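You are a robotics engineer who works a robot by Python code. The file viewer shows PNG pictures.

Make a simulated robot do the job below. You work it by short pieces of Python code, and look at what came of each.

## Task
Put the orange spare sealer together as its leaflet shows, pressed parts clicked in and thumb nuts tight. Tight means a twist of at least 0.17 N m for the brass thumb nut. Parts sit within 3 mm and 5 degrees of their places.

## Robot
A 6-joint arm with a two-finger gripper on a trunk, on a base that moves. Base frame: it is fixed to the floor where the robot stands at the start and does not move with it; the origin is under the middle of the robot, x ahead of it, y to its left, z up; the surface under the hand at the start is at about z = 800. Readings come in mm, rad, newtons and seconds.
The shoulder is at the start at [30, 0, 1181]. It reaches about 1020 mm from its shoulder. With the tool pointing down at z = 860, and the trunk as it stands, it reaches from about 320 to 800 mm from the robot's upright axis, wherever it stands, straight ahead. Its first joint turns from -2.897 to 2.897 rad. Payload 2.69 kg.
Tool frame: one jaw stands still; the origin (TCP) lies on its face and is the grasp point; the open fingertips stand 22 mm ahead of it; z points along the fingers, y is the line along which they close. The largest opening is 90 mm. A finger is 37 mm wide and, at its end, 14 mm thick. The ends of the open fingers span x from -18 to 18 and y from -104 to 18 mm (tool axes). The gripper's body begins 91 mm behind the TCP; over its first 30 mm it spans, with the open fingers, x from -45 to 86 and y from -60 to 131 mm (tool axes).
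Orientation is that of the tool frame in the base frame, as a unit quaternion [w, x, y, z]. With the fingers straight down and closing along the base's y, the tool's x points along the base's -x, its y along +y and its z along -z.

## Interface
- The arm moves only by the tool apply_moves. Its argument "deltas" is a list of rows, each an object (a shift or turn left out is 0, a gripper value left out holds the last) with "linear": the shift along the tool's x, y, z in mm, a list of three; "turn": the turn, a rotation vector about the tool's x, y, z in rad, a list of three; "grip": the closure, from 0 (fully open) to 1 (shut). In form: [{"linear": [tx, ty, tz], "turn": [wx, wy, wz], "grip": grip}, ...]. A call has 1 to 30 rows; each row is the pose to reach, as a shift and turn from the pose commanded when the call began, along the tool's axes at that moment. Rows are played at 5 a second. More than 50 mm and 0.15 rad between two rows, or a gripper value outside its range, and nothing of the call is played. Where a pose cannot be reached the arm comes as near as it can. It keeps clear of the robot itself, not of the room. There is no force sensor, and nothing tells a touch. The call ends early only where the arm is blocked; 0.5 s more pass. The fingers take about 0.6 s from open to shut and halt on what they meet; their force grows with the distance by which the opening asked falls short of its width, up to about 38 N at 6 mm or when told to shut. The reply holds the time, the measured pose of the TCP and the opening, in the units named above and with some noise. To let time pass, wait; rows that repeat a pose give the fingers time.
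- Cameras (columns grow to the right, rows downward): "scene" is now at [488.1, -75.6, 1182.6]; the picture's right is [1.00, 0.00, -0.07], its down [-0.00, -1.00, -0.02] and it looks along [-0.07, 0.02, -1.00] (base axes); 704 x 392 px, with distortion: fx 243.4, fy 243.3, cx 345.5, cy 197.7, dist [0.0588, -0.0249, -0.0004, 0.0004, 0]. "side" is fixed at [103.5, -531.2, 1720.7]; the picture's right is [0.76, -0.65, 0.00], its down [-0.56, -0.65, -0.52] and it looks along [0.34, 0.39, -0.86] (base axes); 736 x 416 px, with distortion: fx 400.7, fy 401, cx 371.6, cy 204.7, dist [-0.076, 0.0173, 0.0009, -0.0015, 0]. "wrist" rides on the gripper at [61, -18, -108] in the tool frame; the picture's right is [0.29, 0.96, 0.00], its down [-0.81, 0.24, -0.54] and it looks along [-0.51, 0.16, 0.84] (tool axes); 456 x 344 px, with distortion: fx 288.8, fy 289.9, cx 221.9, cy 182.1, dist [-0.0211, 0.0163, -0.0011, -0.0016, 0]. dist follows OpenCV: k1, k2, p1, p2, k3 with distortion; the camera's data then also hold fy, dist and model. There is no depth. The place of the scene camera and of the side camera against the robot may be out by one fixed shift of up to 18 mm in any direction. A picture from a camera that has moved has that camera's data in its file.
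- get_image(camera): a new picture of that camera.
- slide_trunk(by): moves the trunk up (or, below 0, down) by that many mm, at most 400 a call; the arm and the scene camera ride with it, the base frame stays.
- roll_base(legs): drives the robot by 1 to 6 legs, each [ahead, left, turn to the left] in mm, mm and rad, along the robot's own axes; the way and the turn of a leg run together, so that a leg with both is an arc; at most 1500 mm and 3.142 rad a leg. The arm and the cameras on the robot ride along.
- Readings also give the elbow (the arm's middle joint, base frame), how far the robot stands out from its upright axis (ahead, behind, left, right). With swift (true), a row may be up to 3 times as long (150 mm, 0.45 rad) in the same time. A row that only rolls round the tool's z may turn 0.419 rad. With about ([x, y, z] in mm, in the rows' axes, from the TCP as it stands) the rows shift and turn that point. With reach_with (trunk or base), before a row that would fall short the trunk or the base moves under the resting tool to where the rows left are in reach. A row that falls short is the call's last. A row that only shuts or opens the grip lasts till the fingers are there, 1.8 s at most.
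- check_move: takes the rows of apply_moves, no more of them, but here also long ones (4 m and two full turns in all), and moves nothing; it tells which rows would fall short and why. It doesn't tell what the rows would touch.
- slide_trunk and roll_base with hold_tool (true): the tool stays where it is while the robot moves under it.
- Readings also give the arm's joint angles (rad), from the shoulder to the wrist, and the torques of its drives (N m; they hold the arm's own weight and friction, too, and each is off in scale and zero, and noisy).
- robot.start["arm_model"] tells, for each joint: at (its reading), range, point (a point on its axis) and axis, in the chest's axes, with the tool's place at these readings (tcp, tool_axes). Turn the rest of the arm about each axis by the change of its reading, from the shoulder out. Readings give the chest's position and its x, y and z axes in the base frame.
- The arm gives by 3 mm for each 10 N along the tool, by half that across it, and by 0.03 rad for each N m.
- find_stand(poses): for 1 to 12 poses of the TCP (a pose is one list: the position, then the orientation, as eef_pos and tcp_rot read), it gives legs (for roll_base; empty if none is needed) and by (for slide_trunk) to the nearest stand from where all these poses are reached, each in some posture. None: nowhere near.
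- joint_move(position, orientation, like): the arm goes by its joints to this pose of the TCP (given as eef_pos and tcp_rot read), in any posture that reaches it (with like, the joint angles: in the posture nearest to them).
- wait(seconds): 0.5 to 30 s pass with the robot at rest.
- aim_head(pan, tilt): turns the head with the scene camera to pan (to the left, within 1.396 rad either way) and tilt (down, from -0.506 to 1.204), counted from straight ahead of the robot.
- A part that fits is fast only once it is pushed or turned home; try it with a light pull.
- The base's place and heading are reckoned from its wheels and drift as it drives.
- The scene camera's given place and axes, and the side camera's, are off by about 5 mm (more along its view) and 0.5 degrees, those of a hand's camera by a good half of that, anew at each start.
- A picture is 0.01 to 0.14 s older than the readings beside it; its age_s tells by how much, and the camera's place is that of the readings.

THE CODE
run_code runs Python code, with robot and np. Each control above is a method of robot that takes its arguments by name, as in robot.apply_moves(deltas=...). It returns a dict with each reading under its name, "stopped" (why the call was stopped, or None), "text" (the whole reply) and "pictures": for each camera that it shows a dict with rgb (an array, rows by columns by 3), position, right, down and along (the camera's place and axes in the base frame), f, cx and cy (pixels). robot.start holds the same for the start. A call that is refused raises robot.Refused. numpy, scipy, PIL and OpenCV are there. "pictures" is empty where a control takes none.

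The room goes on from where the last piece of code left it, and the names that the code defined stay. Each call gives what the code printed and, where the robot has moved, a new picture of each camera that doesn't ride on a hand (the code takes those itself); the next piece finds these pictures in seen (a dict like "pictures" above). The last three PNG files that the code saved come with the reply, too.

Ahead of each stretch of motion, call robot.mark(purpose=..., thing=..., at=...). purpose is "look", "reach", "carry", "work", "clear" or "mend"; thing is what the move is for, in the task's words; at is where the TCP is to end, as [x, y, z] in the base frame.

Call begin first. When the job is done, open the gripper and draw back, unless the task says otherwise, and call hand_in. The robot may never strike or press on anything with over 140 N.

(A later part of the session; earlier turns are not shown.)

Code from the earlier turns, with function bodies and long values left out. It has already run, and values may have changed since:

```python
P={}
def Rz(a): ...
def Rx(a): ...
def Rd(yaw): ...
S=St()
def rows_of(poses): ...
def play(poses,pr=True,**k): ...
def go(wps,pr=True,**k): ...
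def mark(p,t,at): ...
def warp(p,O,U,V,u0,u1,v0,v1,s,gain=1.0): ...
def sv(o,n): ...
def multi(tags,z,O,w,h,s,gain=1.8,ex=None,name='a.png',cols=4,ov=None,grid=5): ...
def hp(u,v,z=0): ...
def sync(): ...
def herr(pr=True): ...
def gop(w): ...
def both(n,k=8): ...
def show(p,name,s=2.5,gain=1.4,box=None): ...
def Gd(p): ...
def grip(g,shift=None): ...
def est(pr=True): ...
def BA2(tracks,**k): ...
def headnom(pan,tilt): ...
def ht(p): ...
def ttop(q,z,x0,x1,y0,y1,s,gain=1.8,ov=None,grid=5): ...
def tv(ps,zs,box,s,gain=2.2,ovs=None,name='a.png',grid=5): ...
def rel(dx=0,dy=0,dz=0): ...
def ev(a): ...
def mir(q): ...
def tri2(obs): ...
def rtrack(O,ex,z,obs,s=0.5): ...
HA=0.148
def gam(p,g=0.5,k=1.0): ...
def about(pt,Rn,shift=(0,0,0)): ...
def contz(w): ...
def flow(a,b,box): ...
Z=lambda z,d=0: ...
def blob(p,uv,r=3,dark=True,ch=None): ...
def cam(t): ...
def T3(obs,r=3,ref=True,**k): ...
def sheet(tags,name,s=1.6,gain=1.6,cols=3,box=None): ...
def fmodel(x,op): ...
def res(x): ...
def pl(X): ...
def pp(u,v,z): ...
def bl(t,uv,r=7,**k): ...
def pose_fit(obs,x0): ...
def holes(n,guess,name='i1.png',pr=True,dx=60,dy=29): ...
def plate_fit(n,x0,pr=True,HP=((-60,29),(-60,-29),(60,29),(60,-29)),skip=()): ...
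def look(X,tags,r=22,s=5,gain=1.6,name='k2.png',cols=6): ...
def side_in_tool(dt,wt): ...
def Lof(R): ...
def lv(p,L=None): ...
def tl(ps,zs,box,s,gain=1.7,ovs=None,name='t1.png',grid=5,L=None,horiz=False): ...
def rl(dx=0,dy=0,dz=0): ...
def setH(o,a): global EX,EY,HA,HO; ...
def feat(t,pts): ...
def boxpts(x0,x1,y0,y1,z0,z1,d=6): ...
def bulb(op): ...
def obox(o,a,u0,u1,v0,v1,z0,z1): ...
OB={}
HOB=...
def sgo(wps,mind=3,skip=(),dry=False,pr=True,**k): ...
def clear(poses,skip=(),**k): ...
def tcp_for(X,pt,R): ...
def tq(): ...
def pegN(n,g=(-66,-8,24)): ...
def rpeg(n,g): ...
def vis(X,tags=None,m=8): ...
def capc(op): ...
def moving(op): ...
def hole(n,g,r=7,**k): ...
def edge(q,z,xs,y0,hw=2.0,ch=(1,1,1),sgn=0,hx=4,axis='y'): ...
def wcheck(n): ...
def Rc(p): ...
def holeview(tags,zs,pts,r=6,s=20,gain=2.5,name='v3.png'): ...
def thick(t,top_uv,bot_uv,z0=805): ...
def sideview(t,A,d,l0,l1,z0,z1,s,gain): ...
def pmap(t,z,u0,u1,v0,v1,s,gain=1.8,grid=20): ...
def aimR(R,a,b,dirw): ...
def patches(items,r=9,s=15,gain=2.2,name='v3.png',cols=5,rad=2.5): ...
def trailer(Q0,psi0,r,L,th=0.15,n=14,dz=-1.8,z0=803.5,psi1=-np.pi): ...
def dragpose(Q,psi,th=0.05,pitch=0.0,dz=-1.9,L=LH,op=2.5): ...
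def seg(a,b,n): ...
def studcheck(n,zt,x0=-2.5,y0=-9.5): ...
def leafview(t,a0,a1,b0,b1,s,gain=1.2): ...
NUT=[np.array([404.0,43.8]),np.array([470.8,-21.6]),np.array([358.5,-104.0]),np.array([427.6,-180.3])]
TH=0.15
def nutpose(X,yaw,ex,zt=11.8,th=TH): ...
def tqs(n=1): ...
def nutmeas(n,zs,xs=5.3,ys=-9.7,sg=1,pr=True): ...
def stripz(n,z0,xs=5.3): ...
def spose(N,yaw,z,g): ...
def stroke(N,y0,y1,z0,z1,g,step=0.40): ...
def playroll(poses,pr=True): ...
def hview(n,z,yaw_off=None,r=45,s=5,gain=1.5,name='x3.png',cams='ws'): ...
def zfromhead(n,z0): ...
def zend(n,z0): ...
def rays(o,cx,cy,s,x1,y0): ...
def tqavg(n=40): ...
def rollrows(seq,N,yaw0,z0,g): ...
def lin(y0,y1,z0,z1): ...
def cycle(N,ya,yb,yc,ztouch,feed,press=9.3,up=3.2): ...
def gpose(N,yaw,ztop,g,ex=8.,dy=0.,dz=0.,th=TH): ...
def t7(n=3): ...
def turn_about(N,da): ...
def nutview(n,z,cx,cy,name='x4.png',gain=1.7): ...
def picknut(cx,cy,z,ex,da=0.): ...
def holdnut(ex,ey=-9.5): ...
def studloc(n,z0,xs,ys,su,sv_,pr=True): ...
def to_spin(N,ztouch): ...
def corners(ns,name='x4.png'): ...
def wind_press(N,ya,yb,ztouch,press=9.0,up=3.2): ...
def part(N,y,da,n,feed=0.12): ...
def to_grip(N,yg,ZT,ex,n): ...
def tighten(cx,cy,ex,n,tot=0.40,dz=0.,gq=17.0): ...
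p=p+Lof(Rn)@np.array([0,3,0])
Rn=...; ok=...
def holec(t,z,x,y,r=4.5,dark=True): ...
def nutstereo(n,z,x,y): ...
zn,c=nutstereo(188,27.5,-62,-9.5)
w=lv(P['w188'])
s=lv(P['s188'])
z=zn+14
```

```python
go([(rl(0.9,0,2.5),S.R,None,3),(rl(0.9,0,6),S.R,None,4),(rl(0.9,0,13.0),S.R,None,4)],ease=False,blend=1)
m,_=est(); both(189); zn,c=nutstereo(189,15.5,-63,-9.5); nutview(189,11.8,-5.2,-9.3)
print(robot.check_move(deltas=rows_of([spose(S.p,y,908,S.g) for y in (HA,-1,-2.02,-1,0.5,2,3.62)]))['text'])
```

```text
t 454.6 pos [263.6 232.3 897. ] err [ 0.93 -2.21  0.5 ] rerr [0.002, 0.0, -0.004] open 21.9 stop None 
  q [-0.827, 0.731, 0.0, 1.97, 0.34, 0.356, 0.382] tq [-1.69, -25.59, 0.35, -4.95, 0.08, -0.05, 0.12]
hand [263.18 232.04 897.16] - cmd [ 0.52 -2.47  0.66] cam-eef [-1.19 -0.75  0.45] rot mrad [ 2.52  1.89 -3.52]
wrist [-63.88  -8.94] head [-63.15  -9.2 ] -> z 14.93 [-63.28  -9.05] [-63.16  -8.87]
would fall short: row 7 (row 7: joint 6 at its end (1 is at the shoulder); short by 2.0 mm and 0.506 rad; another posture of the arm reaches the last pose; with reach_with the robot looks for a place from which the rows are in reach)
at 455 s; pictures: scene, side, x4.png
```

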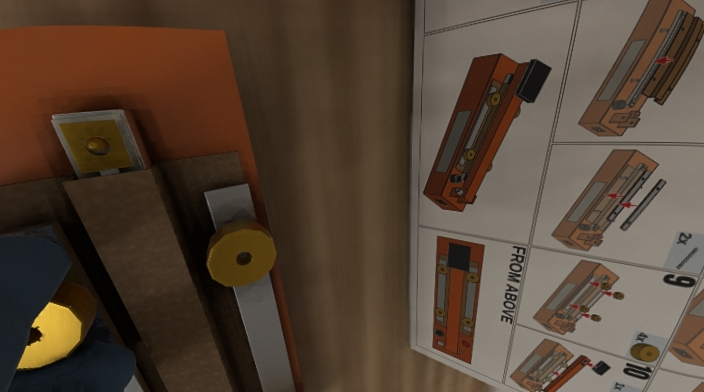

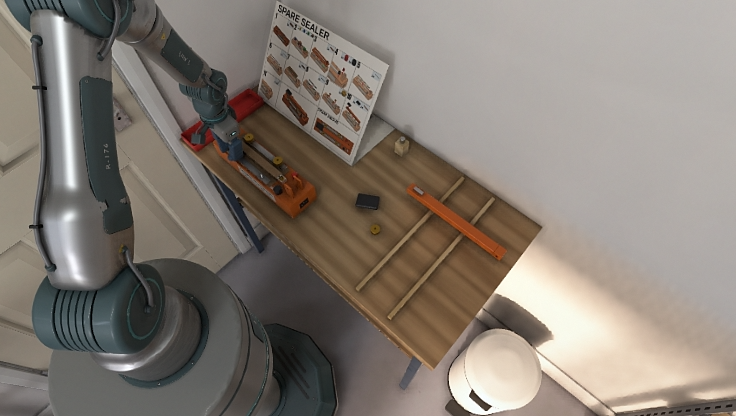

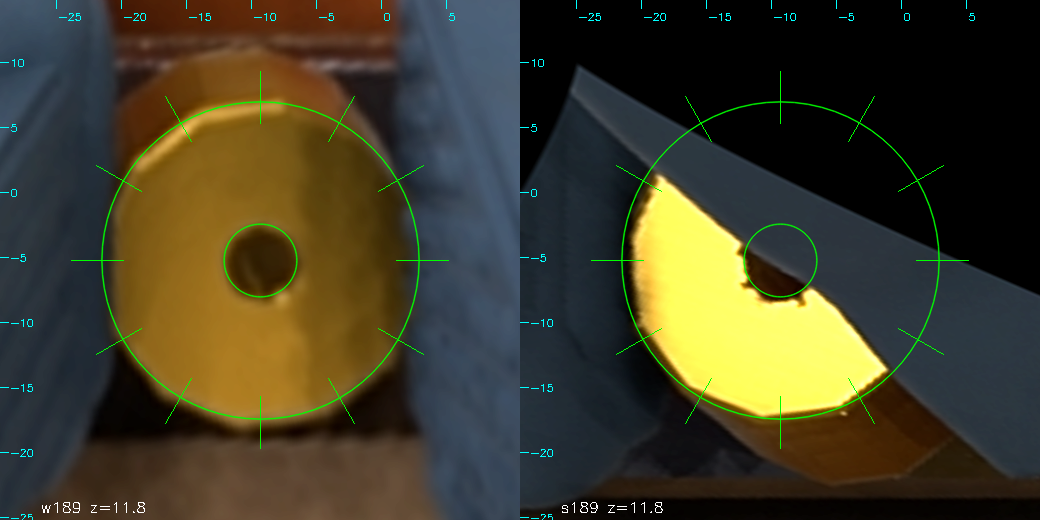

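```python
NAX=m+Lof(S.R)@np.array([-5.2,-9.3,0])-np.array([0.2,-2.3,0]); NAX[2]=0; print(NAX)
to_spin(NAX,907.3); both(190,4)
phi=S.last['joint angles'][6]+HA; Ya,Yb=phi+2.83,phi-2.91; print(phi,Ya,Yb)
corners((190,),'x2.png')
rollrows(lin(HA,Yb,S.p[2],S.p[2]-0.3),NAX,HA,S.p[2],S.g); both(191,4)
cycle(NAX,Yb,Ya,Yb,906.5,0.75,press=9.0); both(192,4)
corners((190,191,192))
```

```text
[269.38 225.82   0.  ]
t 456.7 pos [270.5 220.8 907.3] err [ 0.72 -2.04  9.5 ] rerr [0.004, -0.002, -0.004] open 13.6 stop None 
  q [-0.855, 0.737, 0.0, 1.902, 0.005, 0.499, 0.721] tq [-0.83, -14.13, 0.53, -3.63, 0.01, -0.7, -0.04]
0.8553859906300401 3.6853859906300404 -2.05461400936996
t 458.4 pos [266.9 225.3 906.8] err [ 0.17 -1.91  9.3 ] rerr [0.001, -0.002, -0.008] open 13.6 stop None 
  q [-0.867, 0.738, 0.0, 1.897, -0.007, 0.501, 2.937] tq [-0.22, -14.75, 0.3, -4.35, -0.28, -1.71, 0.0]
t 464.9 pos [265.4 224.7 907.3] err [-1.33 -2.51 10.55] rerr [0.001, -0.002, 0.002] open 13.6 stop None 
  q [-0.867, 0.74, 0.0, 1.897, -0.005, 0.501, 2.927] tq [-0.39, -13.79, 0.15, -5.03, 0.02, -1.79, -0.09]
at 465 s; pictures: scene, side, x2.png, x4.png
```

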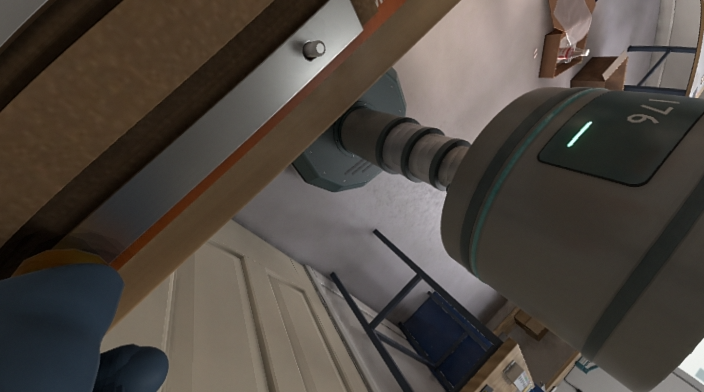

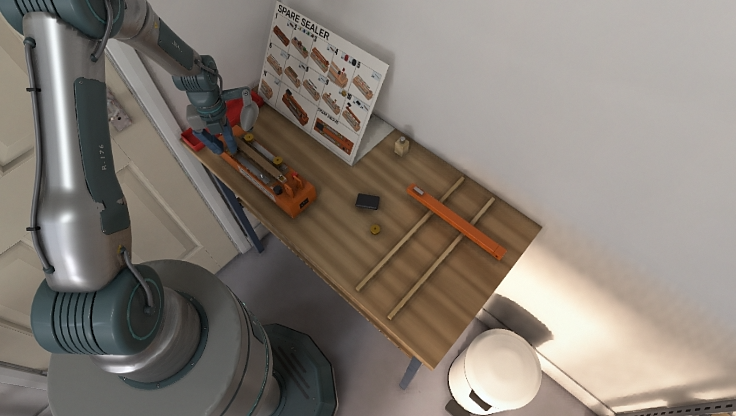

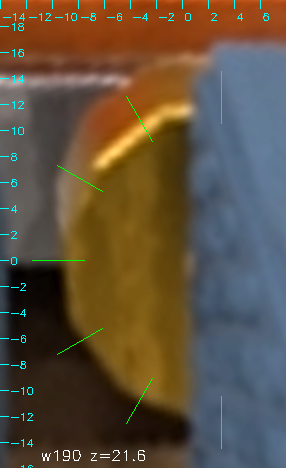

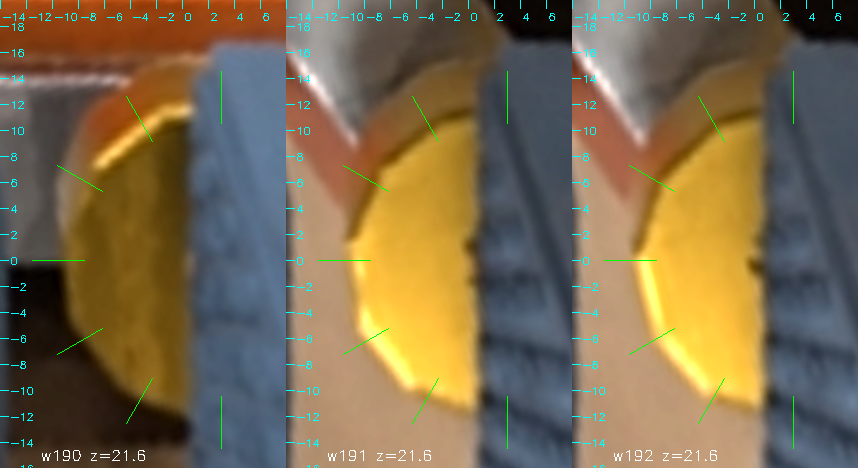

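```python
Ya=Yb+5.66
zt=906.0
for n in (193,194,195):
    cycle(NAX,Yb,Ya,Yb,zt,0.75,press=9.0); both(n,4); zt-=0.75
corners((192,193,194,195))
```

```text
t 471.3 pos [265.3 224.7 905.7] err [-1.43 -2.51  9.45] rerr [-0.002, -0.001, -0.002] open 13.6 stop None 
  q [-0.867, 0.744, 0.0, 1.895, -0.009, 0.503, 2.932] tq [-0.4, -14.97, 0.06, -5.13, -0.09, -1.68, 0.0]
t 477.7 pos [266.6 226.1 906.5] err [-0.13 -1.11 11.  ] rerr [0.001, -0.006, -0.0] open 13.6 stop None 
  q [-0.869, 0.744, 0.0, 1.895, -0.005, 0.497, 2.93] tq [-0.57, -13.07, 0.19, -3.55, -0.1, -1.15, -0.1]
t 484.1 pos [265.8 226.2 904.1] err [-0.93 -1.01  9.35] rerr [-0.003, -0.002, -0.003] open 13.6 stop None 
  q [-0.867, 0.747, 0.0, 1.892, -0.003, 0.503, 2.929] tq [0.0, -13.55, -0.25, -3.59, -0.27, -1.11, -0.02]
at 484 s; pictures: scene, side, x4.png
```

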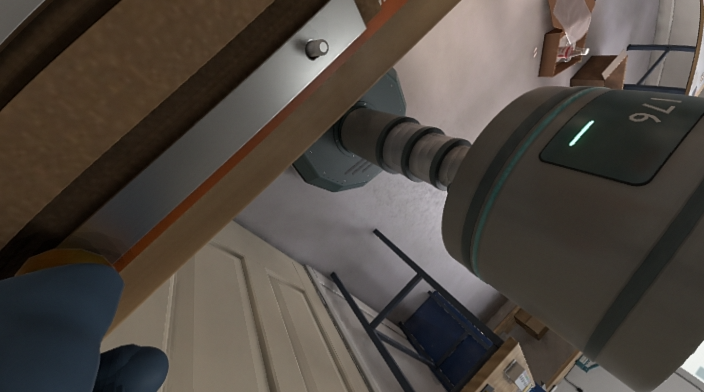

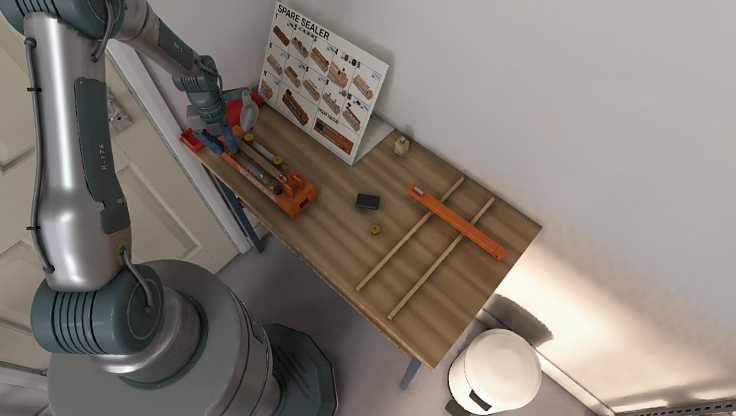

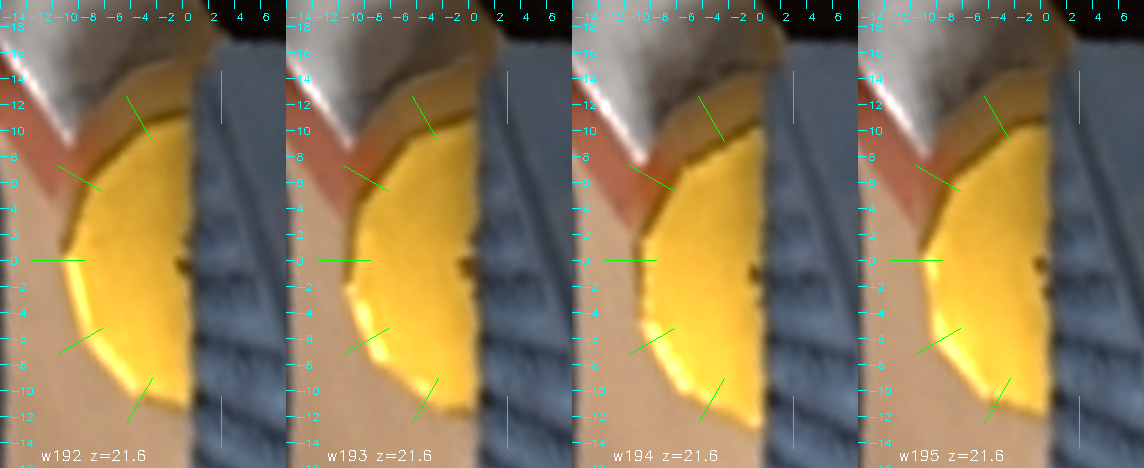

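```python
wind_press(NAX,Yb,Ya,903.6); both(196,4); y=Ya
y=part(NAX,y,1.309,197); y=part(NAX,y,1.833,198)
corners((196,197,198)); print(y)
```

```text
t 487.6 pos [267.3 227.  903.6] err [-0.74 -1.5   9.  ] rerr [0.0, -0.002, 0.0] open 13.6 stop None 
  q [-0.867, 0.749, 0.0, 1.888, -0.007, 0.503, -2.731] tq [-1.65, -12.63, 0.21, -2.75, 0.06, -1.05, 0.05]
t 489.0 pos [273.8 226.6 904.6] err [ 2.17 -1.21 10.16] rerr [-0.004, 0.002, 0.005] open 13.6 stop None 
  q [-0.86, 0.752, 0.0, 1.878, -0.002, 0.513, -1.44] tq [-2.74, -13.19, 0.05, -1.64, 0.32, -0.63, 0.1]
t 490.5 pos [272.7 221.6 904. ] err [ 1.98 -1.53  9.78] rerr [0.003, -0.005, 0.005] open 13.6 stop None 
  q [-0.853, 0.745, 0.0, 1.895, -0.002, 0.496, 0.386] tq [-2.94, -13.82, 0.41, -1.38, 0.45, -0.29, 0.21]
0.46338599063004016
at 490 s; pictures: scene, side, x4.png
```

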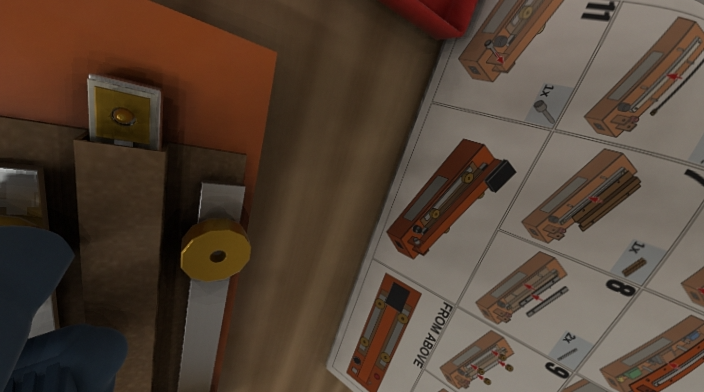

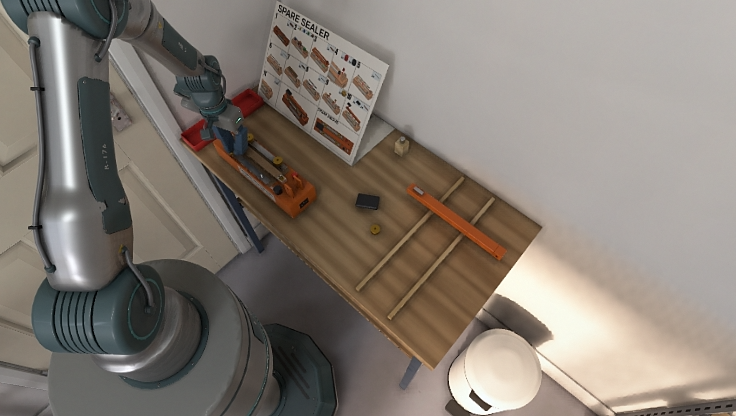

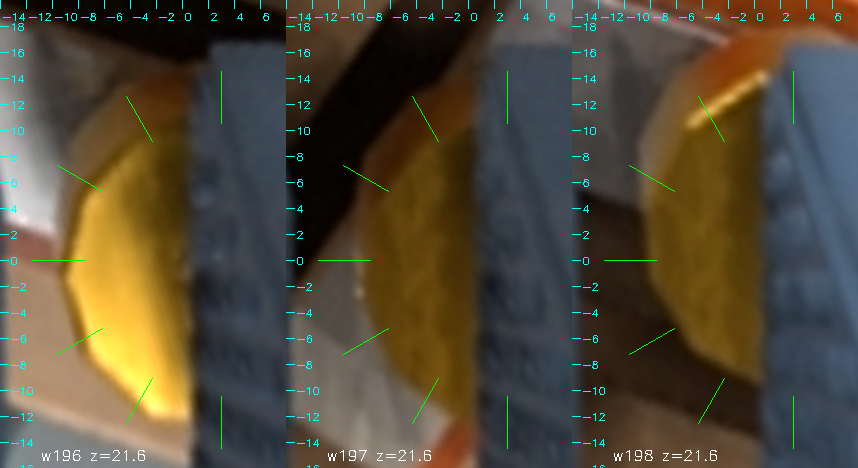

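```python
to_grip(NAX,0.45,882.4-0.5,-8,199)
```

```text
clearance: ['moving/hat -1.1 @5/5', 'moving/rail 1.9 @5/5', 'moving/stripN 2.7 @5/5', 'fixed/stripN 3.4 @5/5', 'moving/flange 5.4 @5/5', 'fixed/flange 6.3 @5/5']
t 492.0 pos [256.8 230.6 894. ] err [-0.46 -1.91  0.3 ] rerr [0.004, -0.002, -0.006] open 28.7 stop None 
  q [-0.822, 0.745, 0.0, 1.953, 0.361, 0.407, 0.049] tq [-1.11, -24.44, 0.18, -6.1, 0.07, 0.03, 0.04]
hand [257.01 230.28 894.14] - cmd [-0.25 -2.23  0.44] cam-eef [ 0.6 -0.9  0.4] rot mrad [ 1.75 -1.26 -7.45]
at 492 s; pictures: scene, side, x4.png
```

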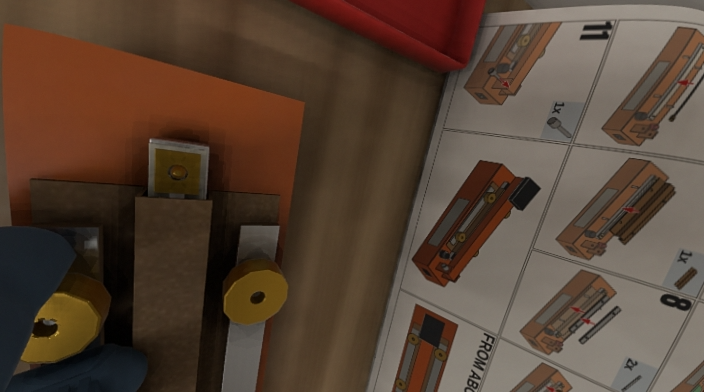

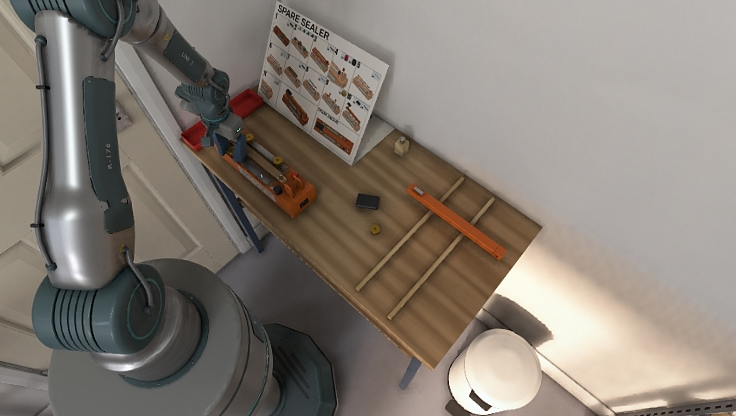

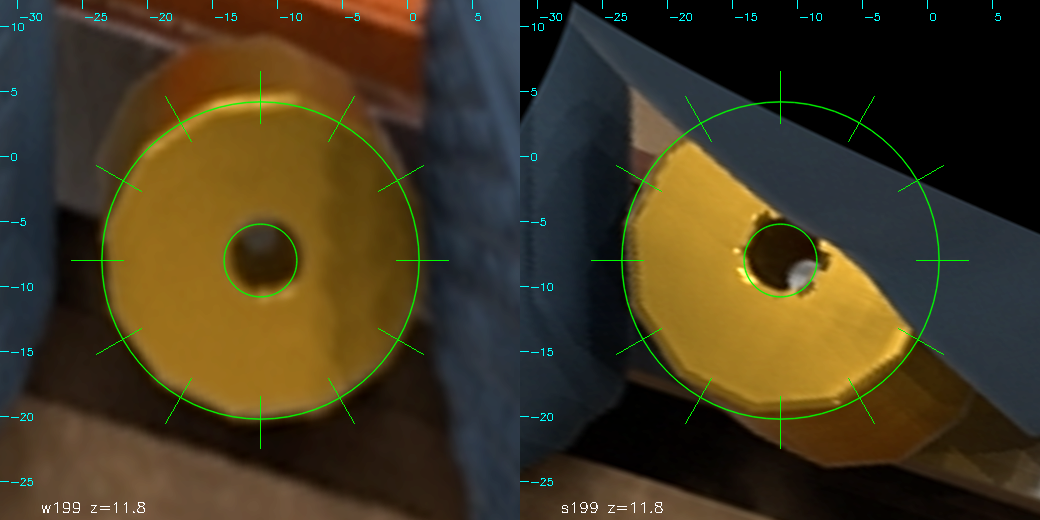

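```python
tighten(-7.5,-11.2,-8,200,tot=0.38)
```

```text
t 492.9 pos [258.5 229.  893.7] err [ 1.21 -2.31  0.  ] rerr [0.003, 0.004, -0.003] open 23.2 stop None 
  q [-0.82, 0.745, 0.0, 1.957, 0.368, 0.405, 0.04] tq [-2.18, -25.75, 0.0, -6.46, 0.36, 0.12, 0.12]
t 494.1 pos [260.2 233.1 892.6] err [ 0.03 -2.1  -1.1 ] rerr [0.002, 0.002, 0.006] open 22.7 stop None 
  q [-0.834, 0.737, 0.0, 1.976, 0.339, 0.34, 0.445] tq [-2.71, -26.13, 0.19, -6.53, 0.6, -0.21, 0.16]
t7 [0.16, 0.31, 0.16] mean 0.21
at 495 s; pictures: scene, side, x4.png
```

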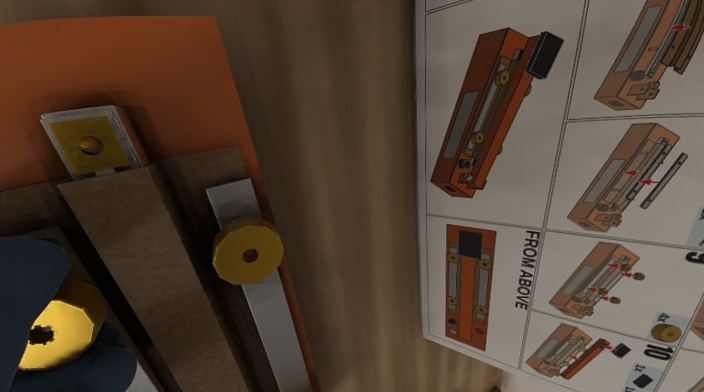

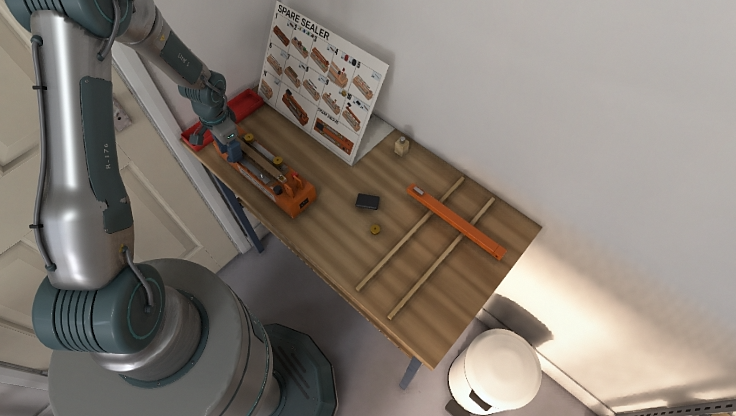

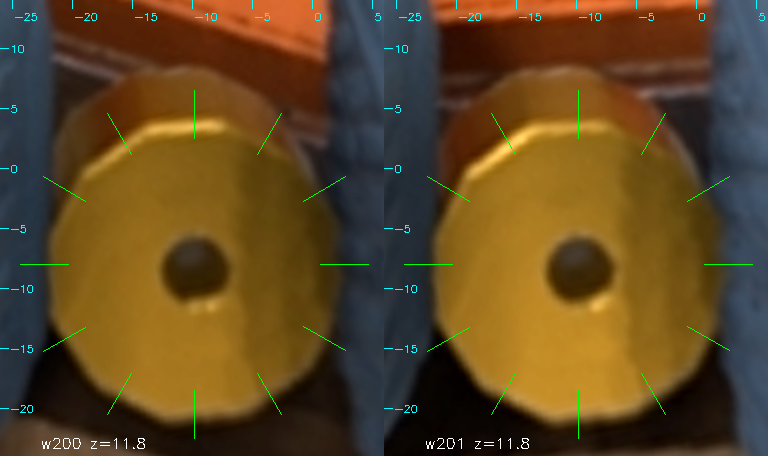

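```python
N=S.p+Lof(S.R)@np.array([-8.3,-10.0,0])
ps=[turn_about(N,-0.07),turn_about(N,-0.14)]
clear(ps,skip=[k for k in HOB if k.startswith('stud')],op=22.7,top_=3)
play(ps); t7(3); both(202,4)
sv(np.hstack([rays(ttop(lv(P['w%d'%k]),11.8,-24,14,-26,6,12,1.8,None,5),-8,-9.8,12,14,-26) for k in(201,202)]),'x4.png')
```

```text
clearance: ['fixed/hat 3.3 @2/2', 'fixed/stripN 3.4 @1/2', 'moving/stripN 4.3 @1/2']
t 495.9 pos [262.  234.6 893.3] err [ 0.44 -1.76 -0.4 ] rerr [0.0, 0.005, 0.006] open 23.0 stop None 
  q [-0.841, 0.735, 0.0, 1.979, 0.305, 0.321, 0.623] tq [-1.78, -24.21, 0.2, -6.31, 0.44, -0.35, 0.34]
t7 [0.34, 0.22, 0.18, 0.14] mean 0.22
at 497 s; pictures: scene, side, x4.png
```

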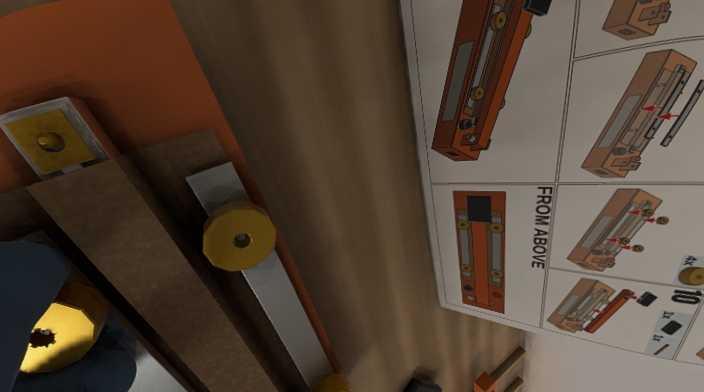

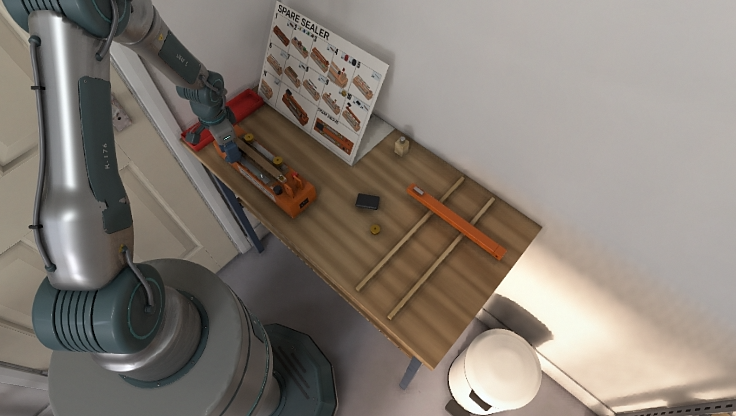

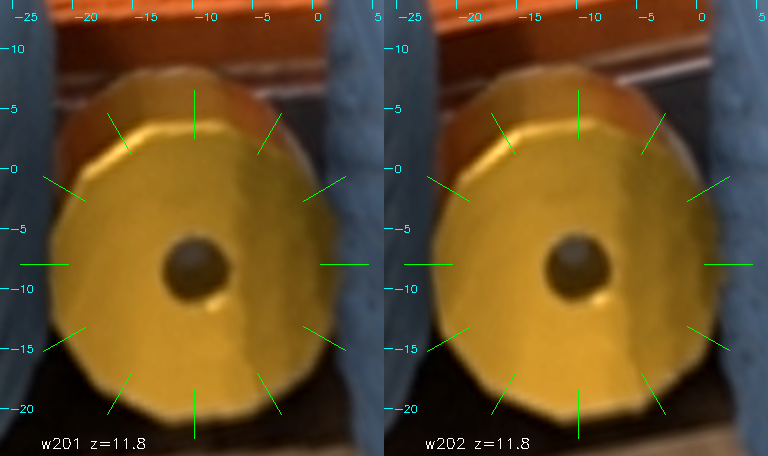

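```python
def regrip(ex,back,tot,n,gq=17.0):
    L=Lof(S.R); N=S.p+L@np.array([ex,-10.0,0]); p0,R0_=S.p.copy(),S.R.copy()
    def at(a,dy,g): Z=Rz(a); return (N+Z@(p0+L@np.array([0,dy,0])-N),Z@R0_,g)
    ps=[at(0,0,gop(27.5)),at(0,1.6,gop(27.5))]+[at(back*t,1.6,gop(27.5)) for t in(0.25,0.5,0.75,1)]+[at(back,0,gop(24)),at(back,0,gop(gq)),at(back,0,gop(gq))]
    play(ps); both(n,4)
    play([at(back-tot*t,0,gop(gq)) for t in(0.25,0.5,0.75,1)]); t7(3); both(n+1,4)
    sv(np.hstack([rays(ttop(lv(P['w%d'%k]),11.8,ex-16,ex+22,-26,6,12,1.8,None,5),ex,-9.8,12,ex+22,-26) for k in(n,n+1)]),'x4.png')
regrip(-8.3,0.524,0.44,203)
```

```text
t 500.2 pos [258.  229.5 894.2] err [ 0.7  -1.65  0.5 ] rerr [0.003, 0.003, -0.001] open 23.0 stop None 
  q [-0.819, 0.745, 0.0, 1.955, 0.37, 0.408, 0.03] tq [-0.83, -25.96, -0.11, -6.36, -0.13, -0.16, -0.05]
t 501.5 pos [260.7 233.8 895.4] err [-0.01 -1.88  1.7 ] rerr [0.0, -0.003, 0.006] open 22.5 stop None 
  q [-0.84, 0.735, 0.0, 1.979, 0.311, 0.328, 0.532] tq [-2.55, -24.96, 0.36, -6.26, 0.74, -0.08, 0.21]
t7 [0.21, 0.35, 0.26, 0.22] mean 0.26
at 503 s; pictures: scene, side, x4.png
```

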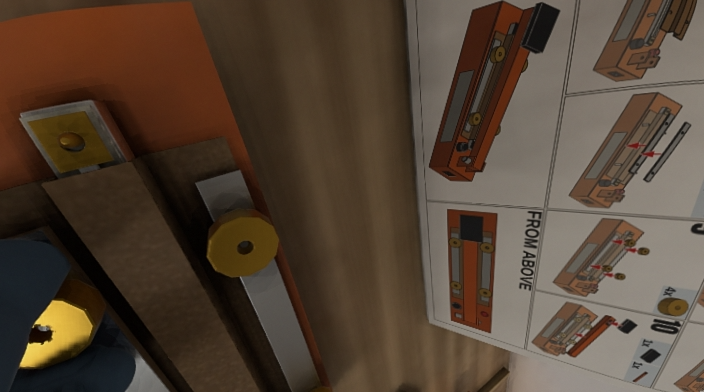

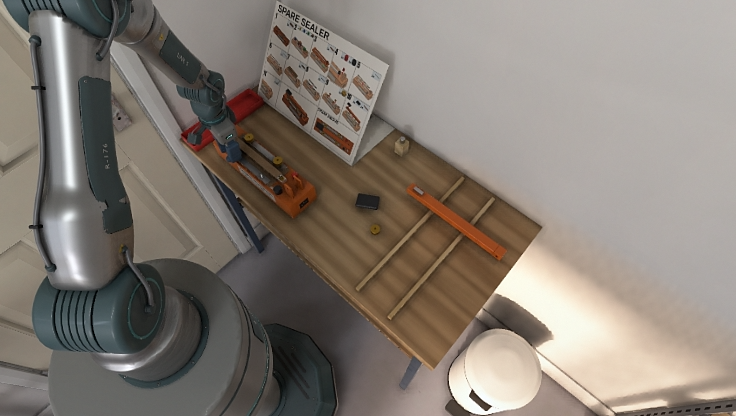

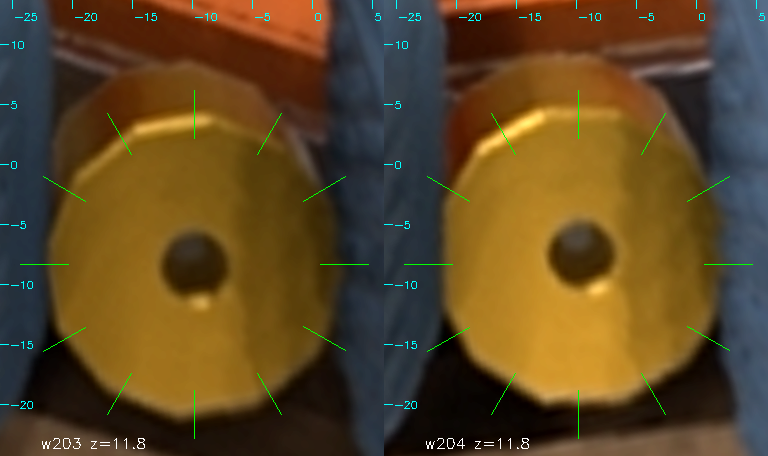

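```python
N=S.p+Lof(S.R)@np.array([-7.4,-9.7,0])
play([turn_about(N,-0.045),turn_about(N,-0.09)]); t7(3); both(205,4)
sv(np.hstack([rays(ttop(lv(P['w%d'%k]),11.8,-24,14,-26,6,12,1.8,None,5),-7.4,-9.7,12,14,-26) for k in(204,205)]),'x4.png')
```

```text
t 503.6 pos [262.8 233.6 894.7] err [ 1.2  -2.72  1.  ] rerr [0.004, -0.005, 0.007] open 22.4 stop None 
  q [-0.843, 0.731, 0.0, 1.984, 0.295, 0.311, 0.637] tq [-2.19, -24.89, 0.2, -5.6, 0.75, -0.26, 0.41]
t7 [0.41, 0.34, 0.28, 0.29] mean 0.33
at 505 s; pictures: scene, side, x4.png
```

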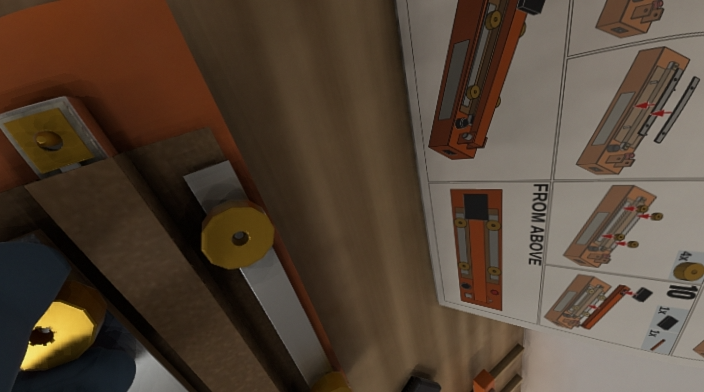

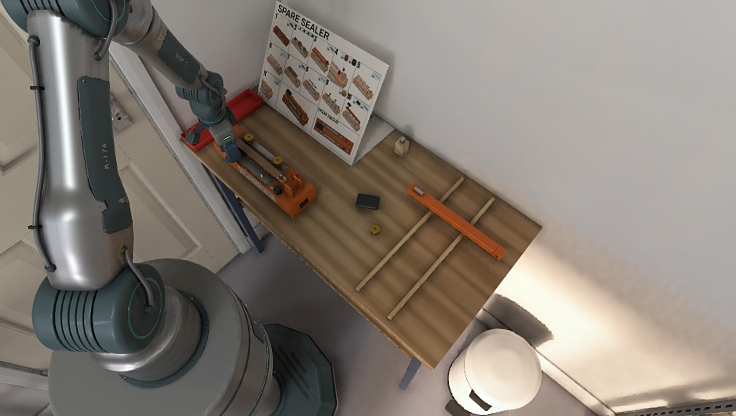

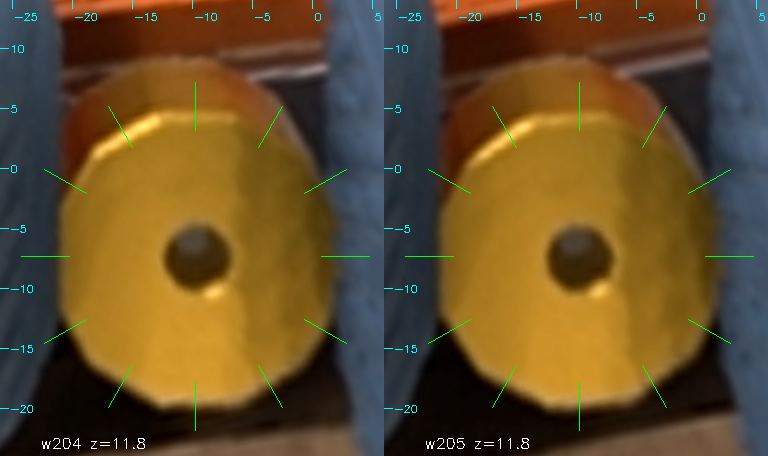

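```python
HOB['nutNp']=(-41.5,-16.5,47.5,72.5,868,883)
mark('clear','brass thumb nut',S.p+[0,0,30])
play([(S.p,S.R,gop(27))],pr=False)
go([(rl(0,1.0,-24),S.R,gop(28))],v=14,ease=False,pr=False)
p,Rn,pt=nutpose([*NUT[3],814+15],-0.05,-5); p=p+Lof(Rn)@np.array([0,3,0])
mark('reach','brass thumb nut',p)
ok=sgo([(S.p+[35,-70,30],Rn,gop(31)),(np.array([385,-40,945.]),Rn,gop(31)),(p+[-4,12,55],Rn,gop(31)),(p,Rn,gop(31),22)],mind=3,v=46)
if ok: est(); both(206); nutview(206,26.8,-5,-13.2)
```

```text
clearance: ['fixed/nut3 7.0 @13/13', 'moving/nut3 8.2 @13/13', 'fixed/nutNp 15.2 @1/13', 'moving/table 16.2 @13/13', 'fixed/table 17.5 @13/13', 'fixed/stud-29+60 18.3 @1/13']
13 rows; every row is in reach
t 510.6 pos [ 423.3 -166.8  839.6] err [-0.77 -2.45 -1.2 ] rerr [0.0, 0.002, -0.008] open 31.2 stop None 
  q [0.065, 0.85, 0.0, 1.965, 0.445, 0.36, -0.424] tq [-1.58, -24.83, -0.03, -5.03, -0.02, 0.02, 0.09]
hand [ 423.23 -167.15  839.57] - cmd [-0.83 -2.8  -1.23] cam-eef [-0.19 -0.99 -0.07] rot mrad [  0.82   2.3  -10.07]
at 511 s; pictures: scene, side, x4.png
```

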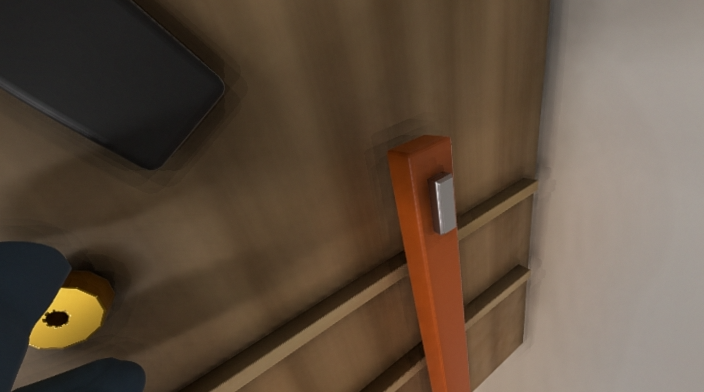

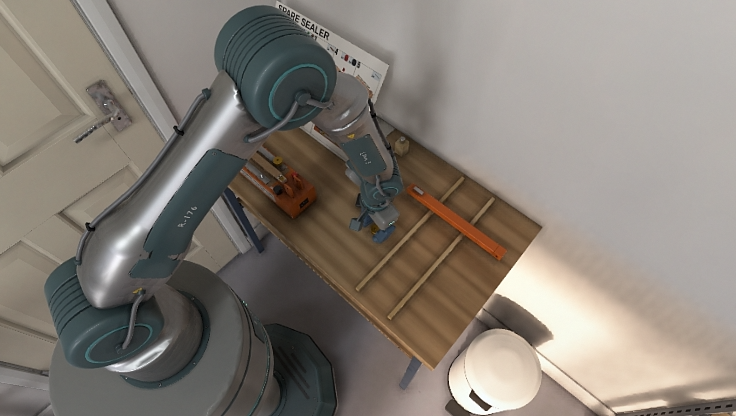

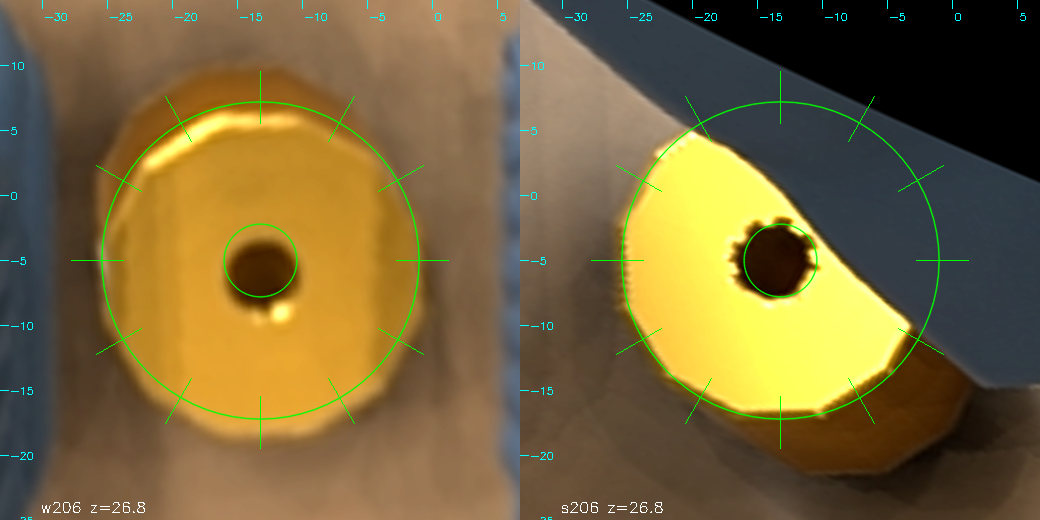

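```python
picknut(-5.6,-13.1,25.7,-5)
both(207,4); nutview(207,11.8,-5,-9.5,name='x2.png')
if 21<S.op<23.5:
    OB.pop('nut3',None); NB=holdnut(-5)
    Rn=Rd(HA)@Rx(-TH); tgt=tcp_for(hp(-29,-60,879.7+4),NB,Rn)
    mark('carry','brass thumb nut',tgt)
    ok=sgo([(S.p+[-22,30,95],Rd(0.03)@Rx(-TH),None),(np.array([320,30,955.]),Rn,None),(tgt+[2,-2,24],Rn,None),(tgt,Rn,None,20)],mind=2,skip=('table',),blend=35)
    if ok:
        est(); both(208)
        zn,c=nutstereo(208,27.5,-62.5,-9.5)
        w=lv(P['w208']); s=lv(P['s208']); z=zn+14
        print('strip',edge(w,z,[45,52,60],3.5,hw=2.5,axis='x'),edge(w,z,[60,70],-12.8,hw=2.5,axis='x'),'head inner',edge(s,z,[-25,-10,8,30],-12.8,hw=2.5,axis='x'),'end',edge(s,z,[-11],-34.5,hw=2.5,hx=1))
        patches([('w208',-5.2,-9.4,11.8),('s208',-5.2,-9.4,11.8),('s208',-4.5,-9.5,z),('w208',-4.5,-9.5,z)],r=10,s=15,gain=1.5,name='x3.png')
```

```text
t 512.7 pos [ 423.4 -168.8  825.5] err [-1.15 -2.02 -1.4 ] rerr [-0.002, -0.006, -0.001] open 22.0 stop None 
  q [0.068, 0.881, 0.0, 1.953, 0.471, 0.337, -0.464] tq [-1.28, -25.71, 0.08, -4.0, 0.08, 0.13, -0.05]
clearance: ['held/stud-29-60 2.7 @12/12', 'held/hat 9.5 @12/12', 'fixed/hat 9.8 @12/12', 'fixed/stud-29-60 12.3 @12/12', 'moving/stud-29-60 13.1 @12/12', 'held/rail 13.4 @12/12']
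12 rows; every row is in reach
t 515.9 pos [278.5 115.5 910.5] err [-1.14 -0.21  1.  ] rerr [0.0, 0.004, -0.004] open 22.0 stop None 
  q [-0.614, 0.625, 0.0, 2.178, 0.476, 0.298, 0.031] tq [-1.07, -21.78, 0.3, -4.67, 0.03, 0.05, 0.03]
hand [279.15 115.03 910.8 ] - cmd [-0.48 -0.68  1.3 ] cam-eef [ 1.87 -1.34  0.84] rot mrad [ 0.84  4.4  -3.78]
wrist [-63.21 -10.21] head [-62.57 -10.37] -> z 26.98 [-62.71 -10.29] [-62.58 -10.1 ]
strip [3.89 3.84 3.86] [-12.39 -12.47] head inner [-12.73 -12.77 -12.64 -12.8 ] end [-34.89]
at 516 s; pictures: scene, side, x2.png, x3.png
```

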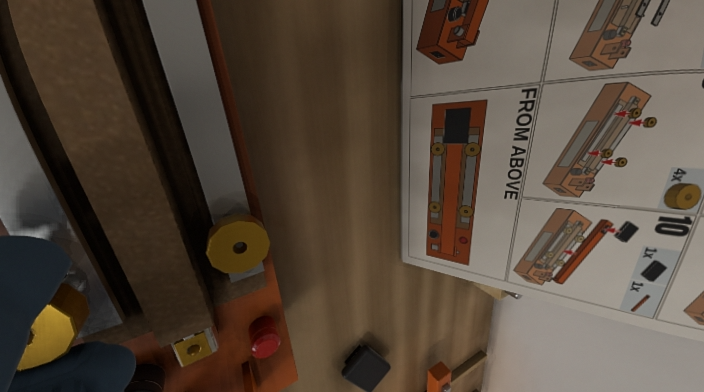

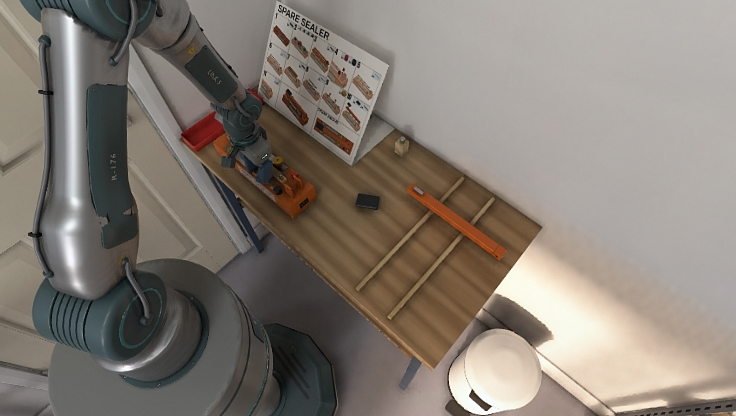

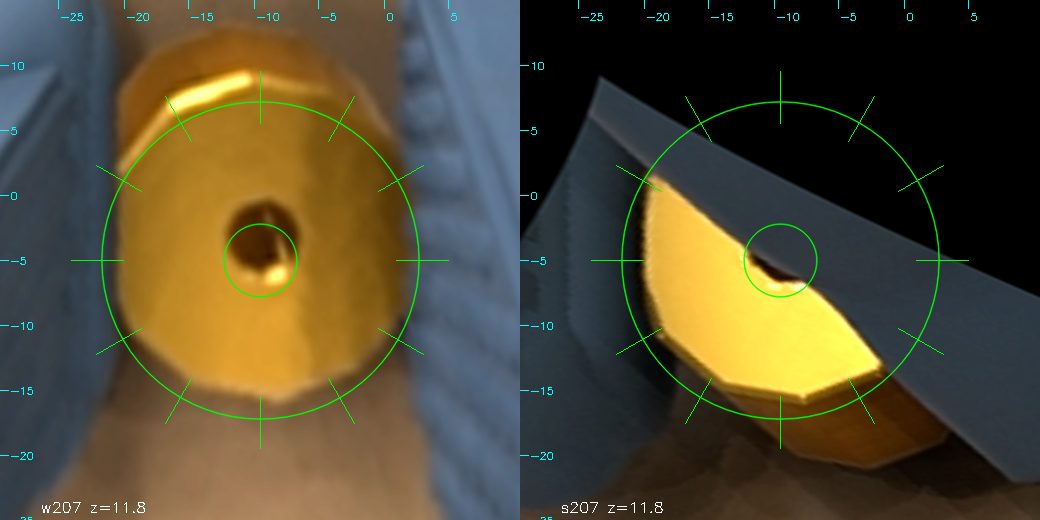

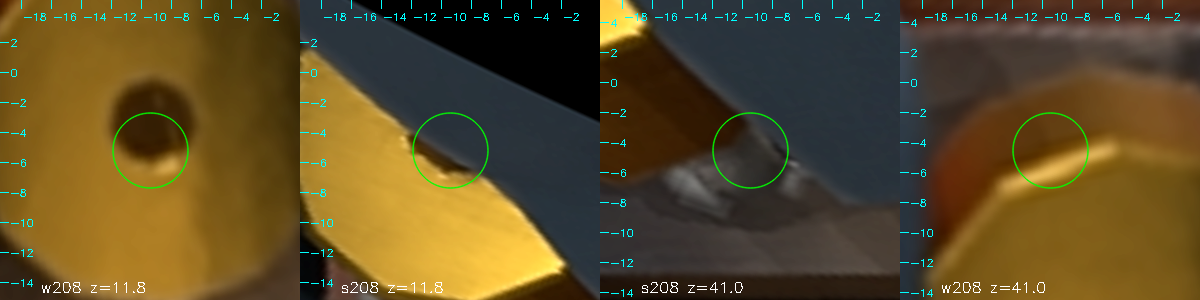

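```python
import inspect
mark('carry','brass thumb nut',rl(-1.1,-0.2,12.3))
go([(rl(-1.1,-0.2,2.5),S.R,None,3),(rl(-1.1,-0.2,6),S.R,None,4),(rl(-1.1,-0.2,12.3),S.R,None,4)],ease=False,blend=1)
m,_=est(); both(209,4)
print(S.op, S.last['joint torques'])
nutview(209,11.8,-3.3,-9.3)
```

```text
t 517.0 pos [281.  114.3 897.2] err [ 0.25 -1.36 -0.  ] rerr [0.0, 0.004, -0.004] open 22.0 stop None 
  q [-0.611, 0.654, 0.0, 2.171, 0.508, 0.279, -0.005] tq [-2.29, -22.77, 0.41, -5.01, 0.26, -0.03, 0.06]
hand [280.97 113.91 897.48] - cmd [ 0.22 -1.75  0.28] cam-eef [-0.08 -1.11  0.8 ] rot mrad [-1.42  3.2  -4.46]
22.0 [-2.29, -22.77, 0.41, -5.01, 0.26, -0.03, 0.06]
at 517 s; pictures: scene, side, x4.png
```

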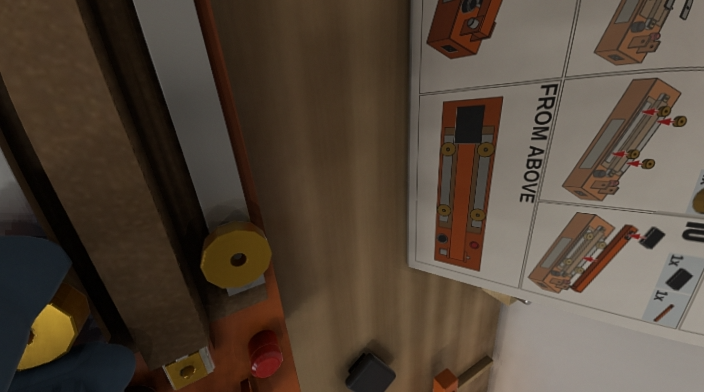

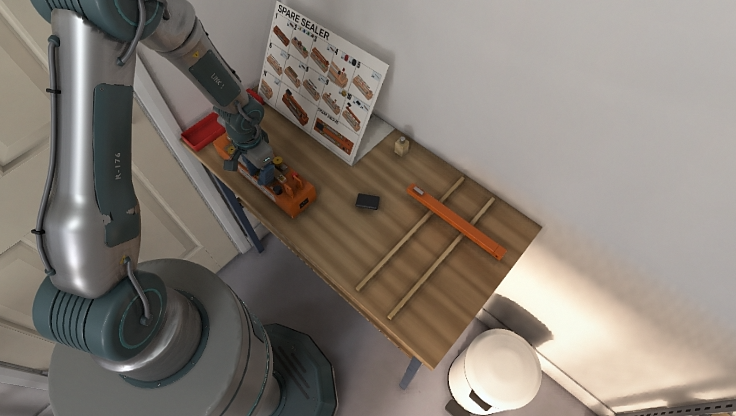

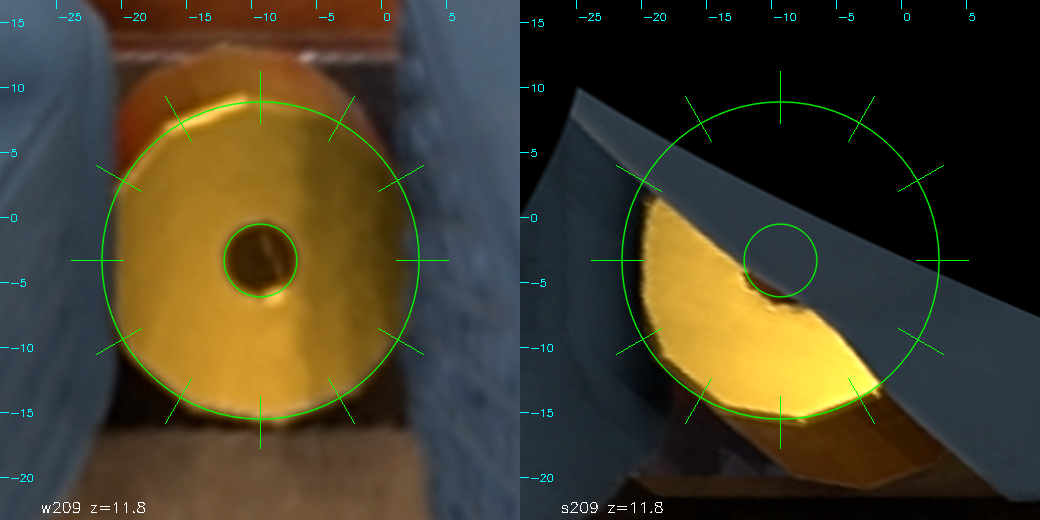

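```python
NAX=m+Lof(S.R)@np.array([-3.3,-9.3,0])-np.array([0,-2.0,0]); NAX[2]=0
print(NAX, hp(-29,-60,0))
to_spin(NAX,907.3)
m,_=est(); both(210,4)
phi=S.last['joint angles'][6]+HA; Yb=phi-2.91; Ya=Yb+5.66
print(phi,Yb,Ya,S.last['joint torques'])
corners((210,))
```

```text
[285.49 107.14   0.  ] [285.06 104.46   0.  ]
t 519.4 pos [286.3 103.2 907.1] err [ 0.41 -0.97  9.3 ] rerr [0.004, -0.002, -0.004] open 13.4 stop None 
  q [-0.653, 0.648, 0.0, 2.126, 0.014, 0.365, 0.513] tq [-0.6, -11.1, 0.32, -1.81, -0.08, -0.37, 0.01]
hand [286.3  103.21 907.3 ] - cmd [ 0.41 -0.95  9.5 ] cam-eef [-0.01  0.04  0.57] rot mrad [ 5.87  1.7  -6.87]
0.6473859906300401 -2.26261400936996 3.39738599063004 [-0.6, -11.1, 0.32, -1.81, -0.08, -0.37, 0.01]
at 519 s; pictures: scene, side, x4.png
```

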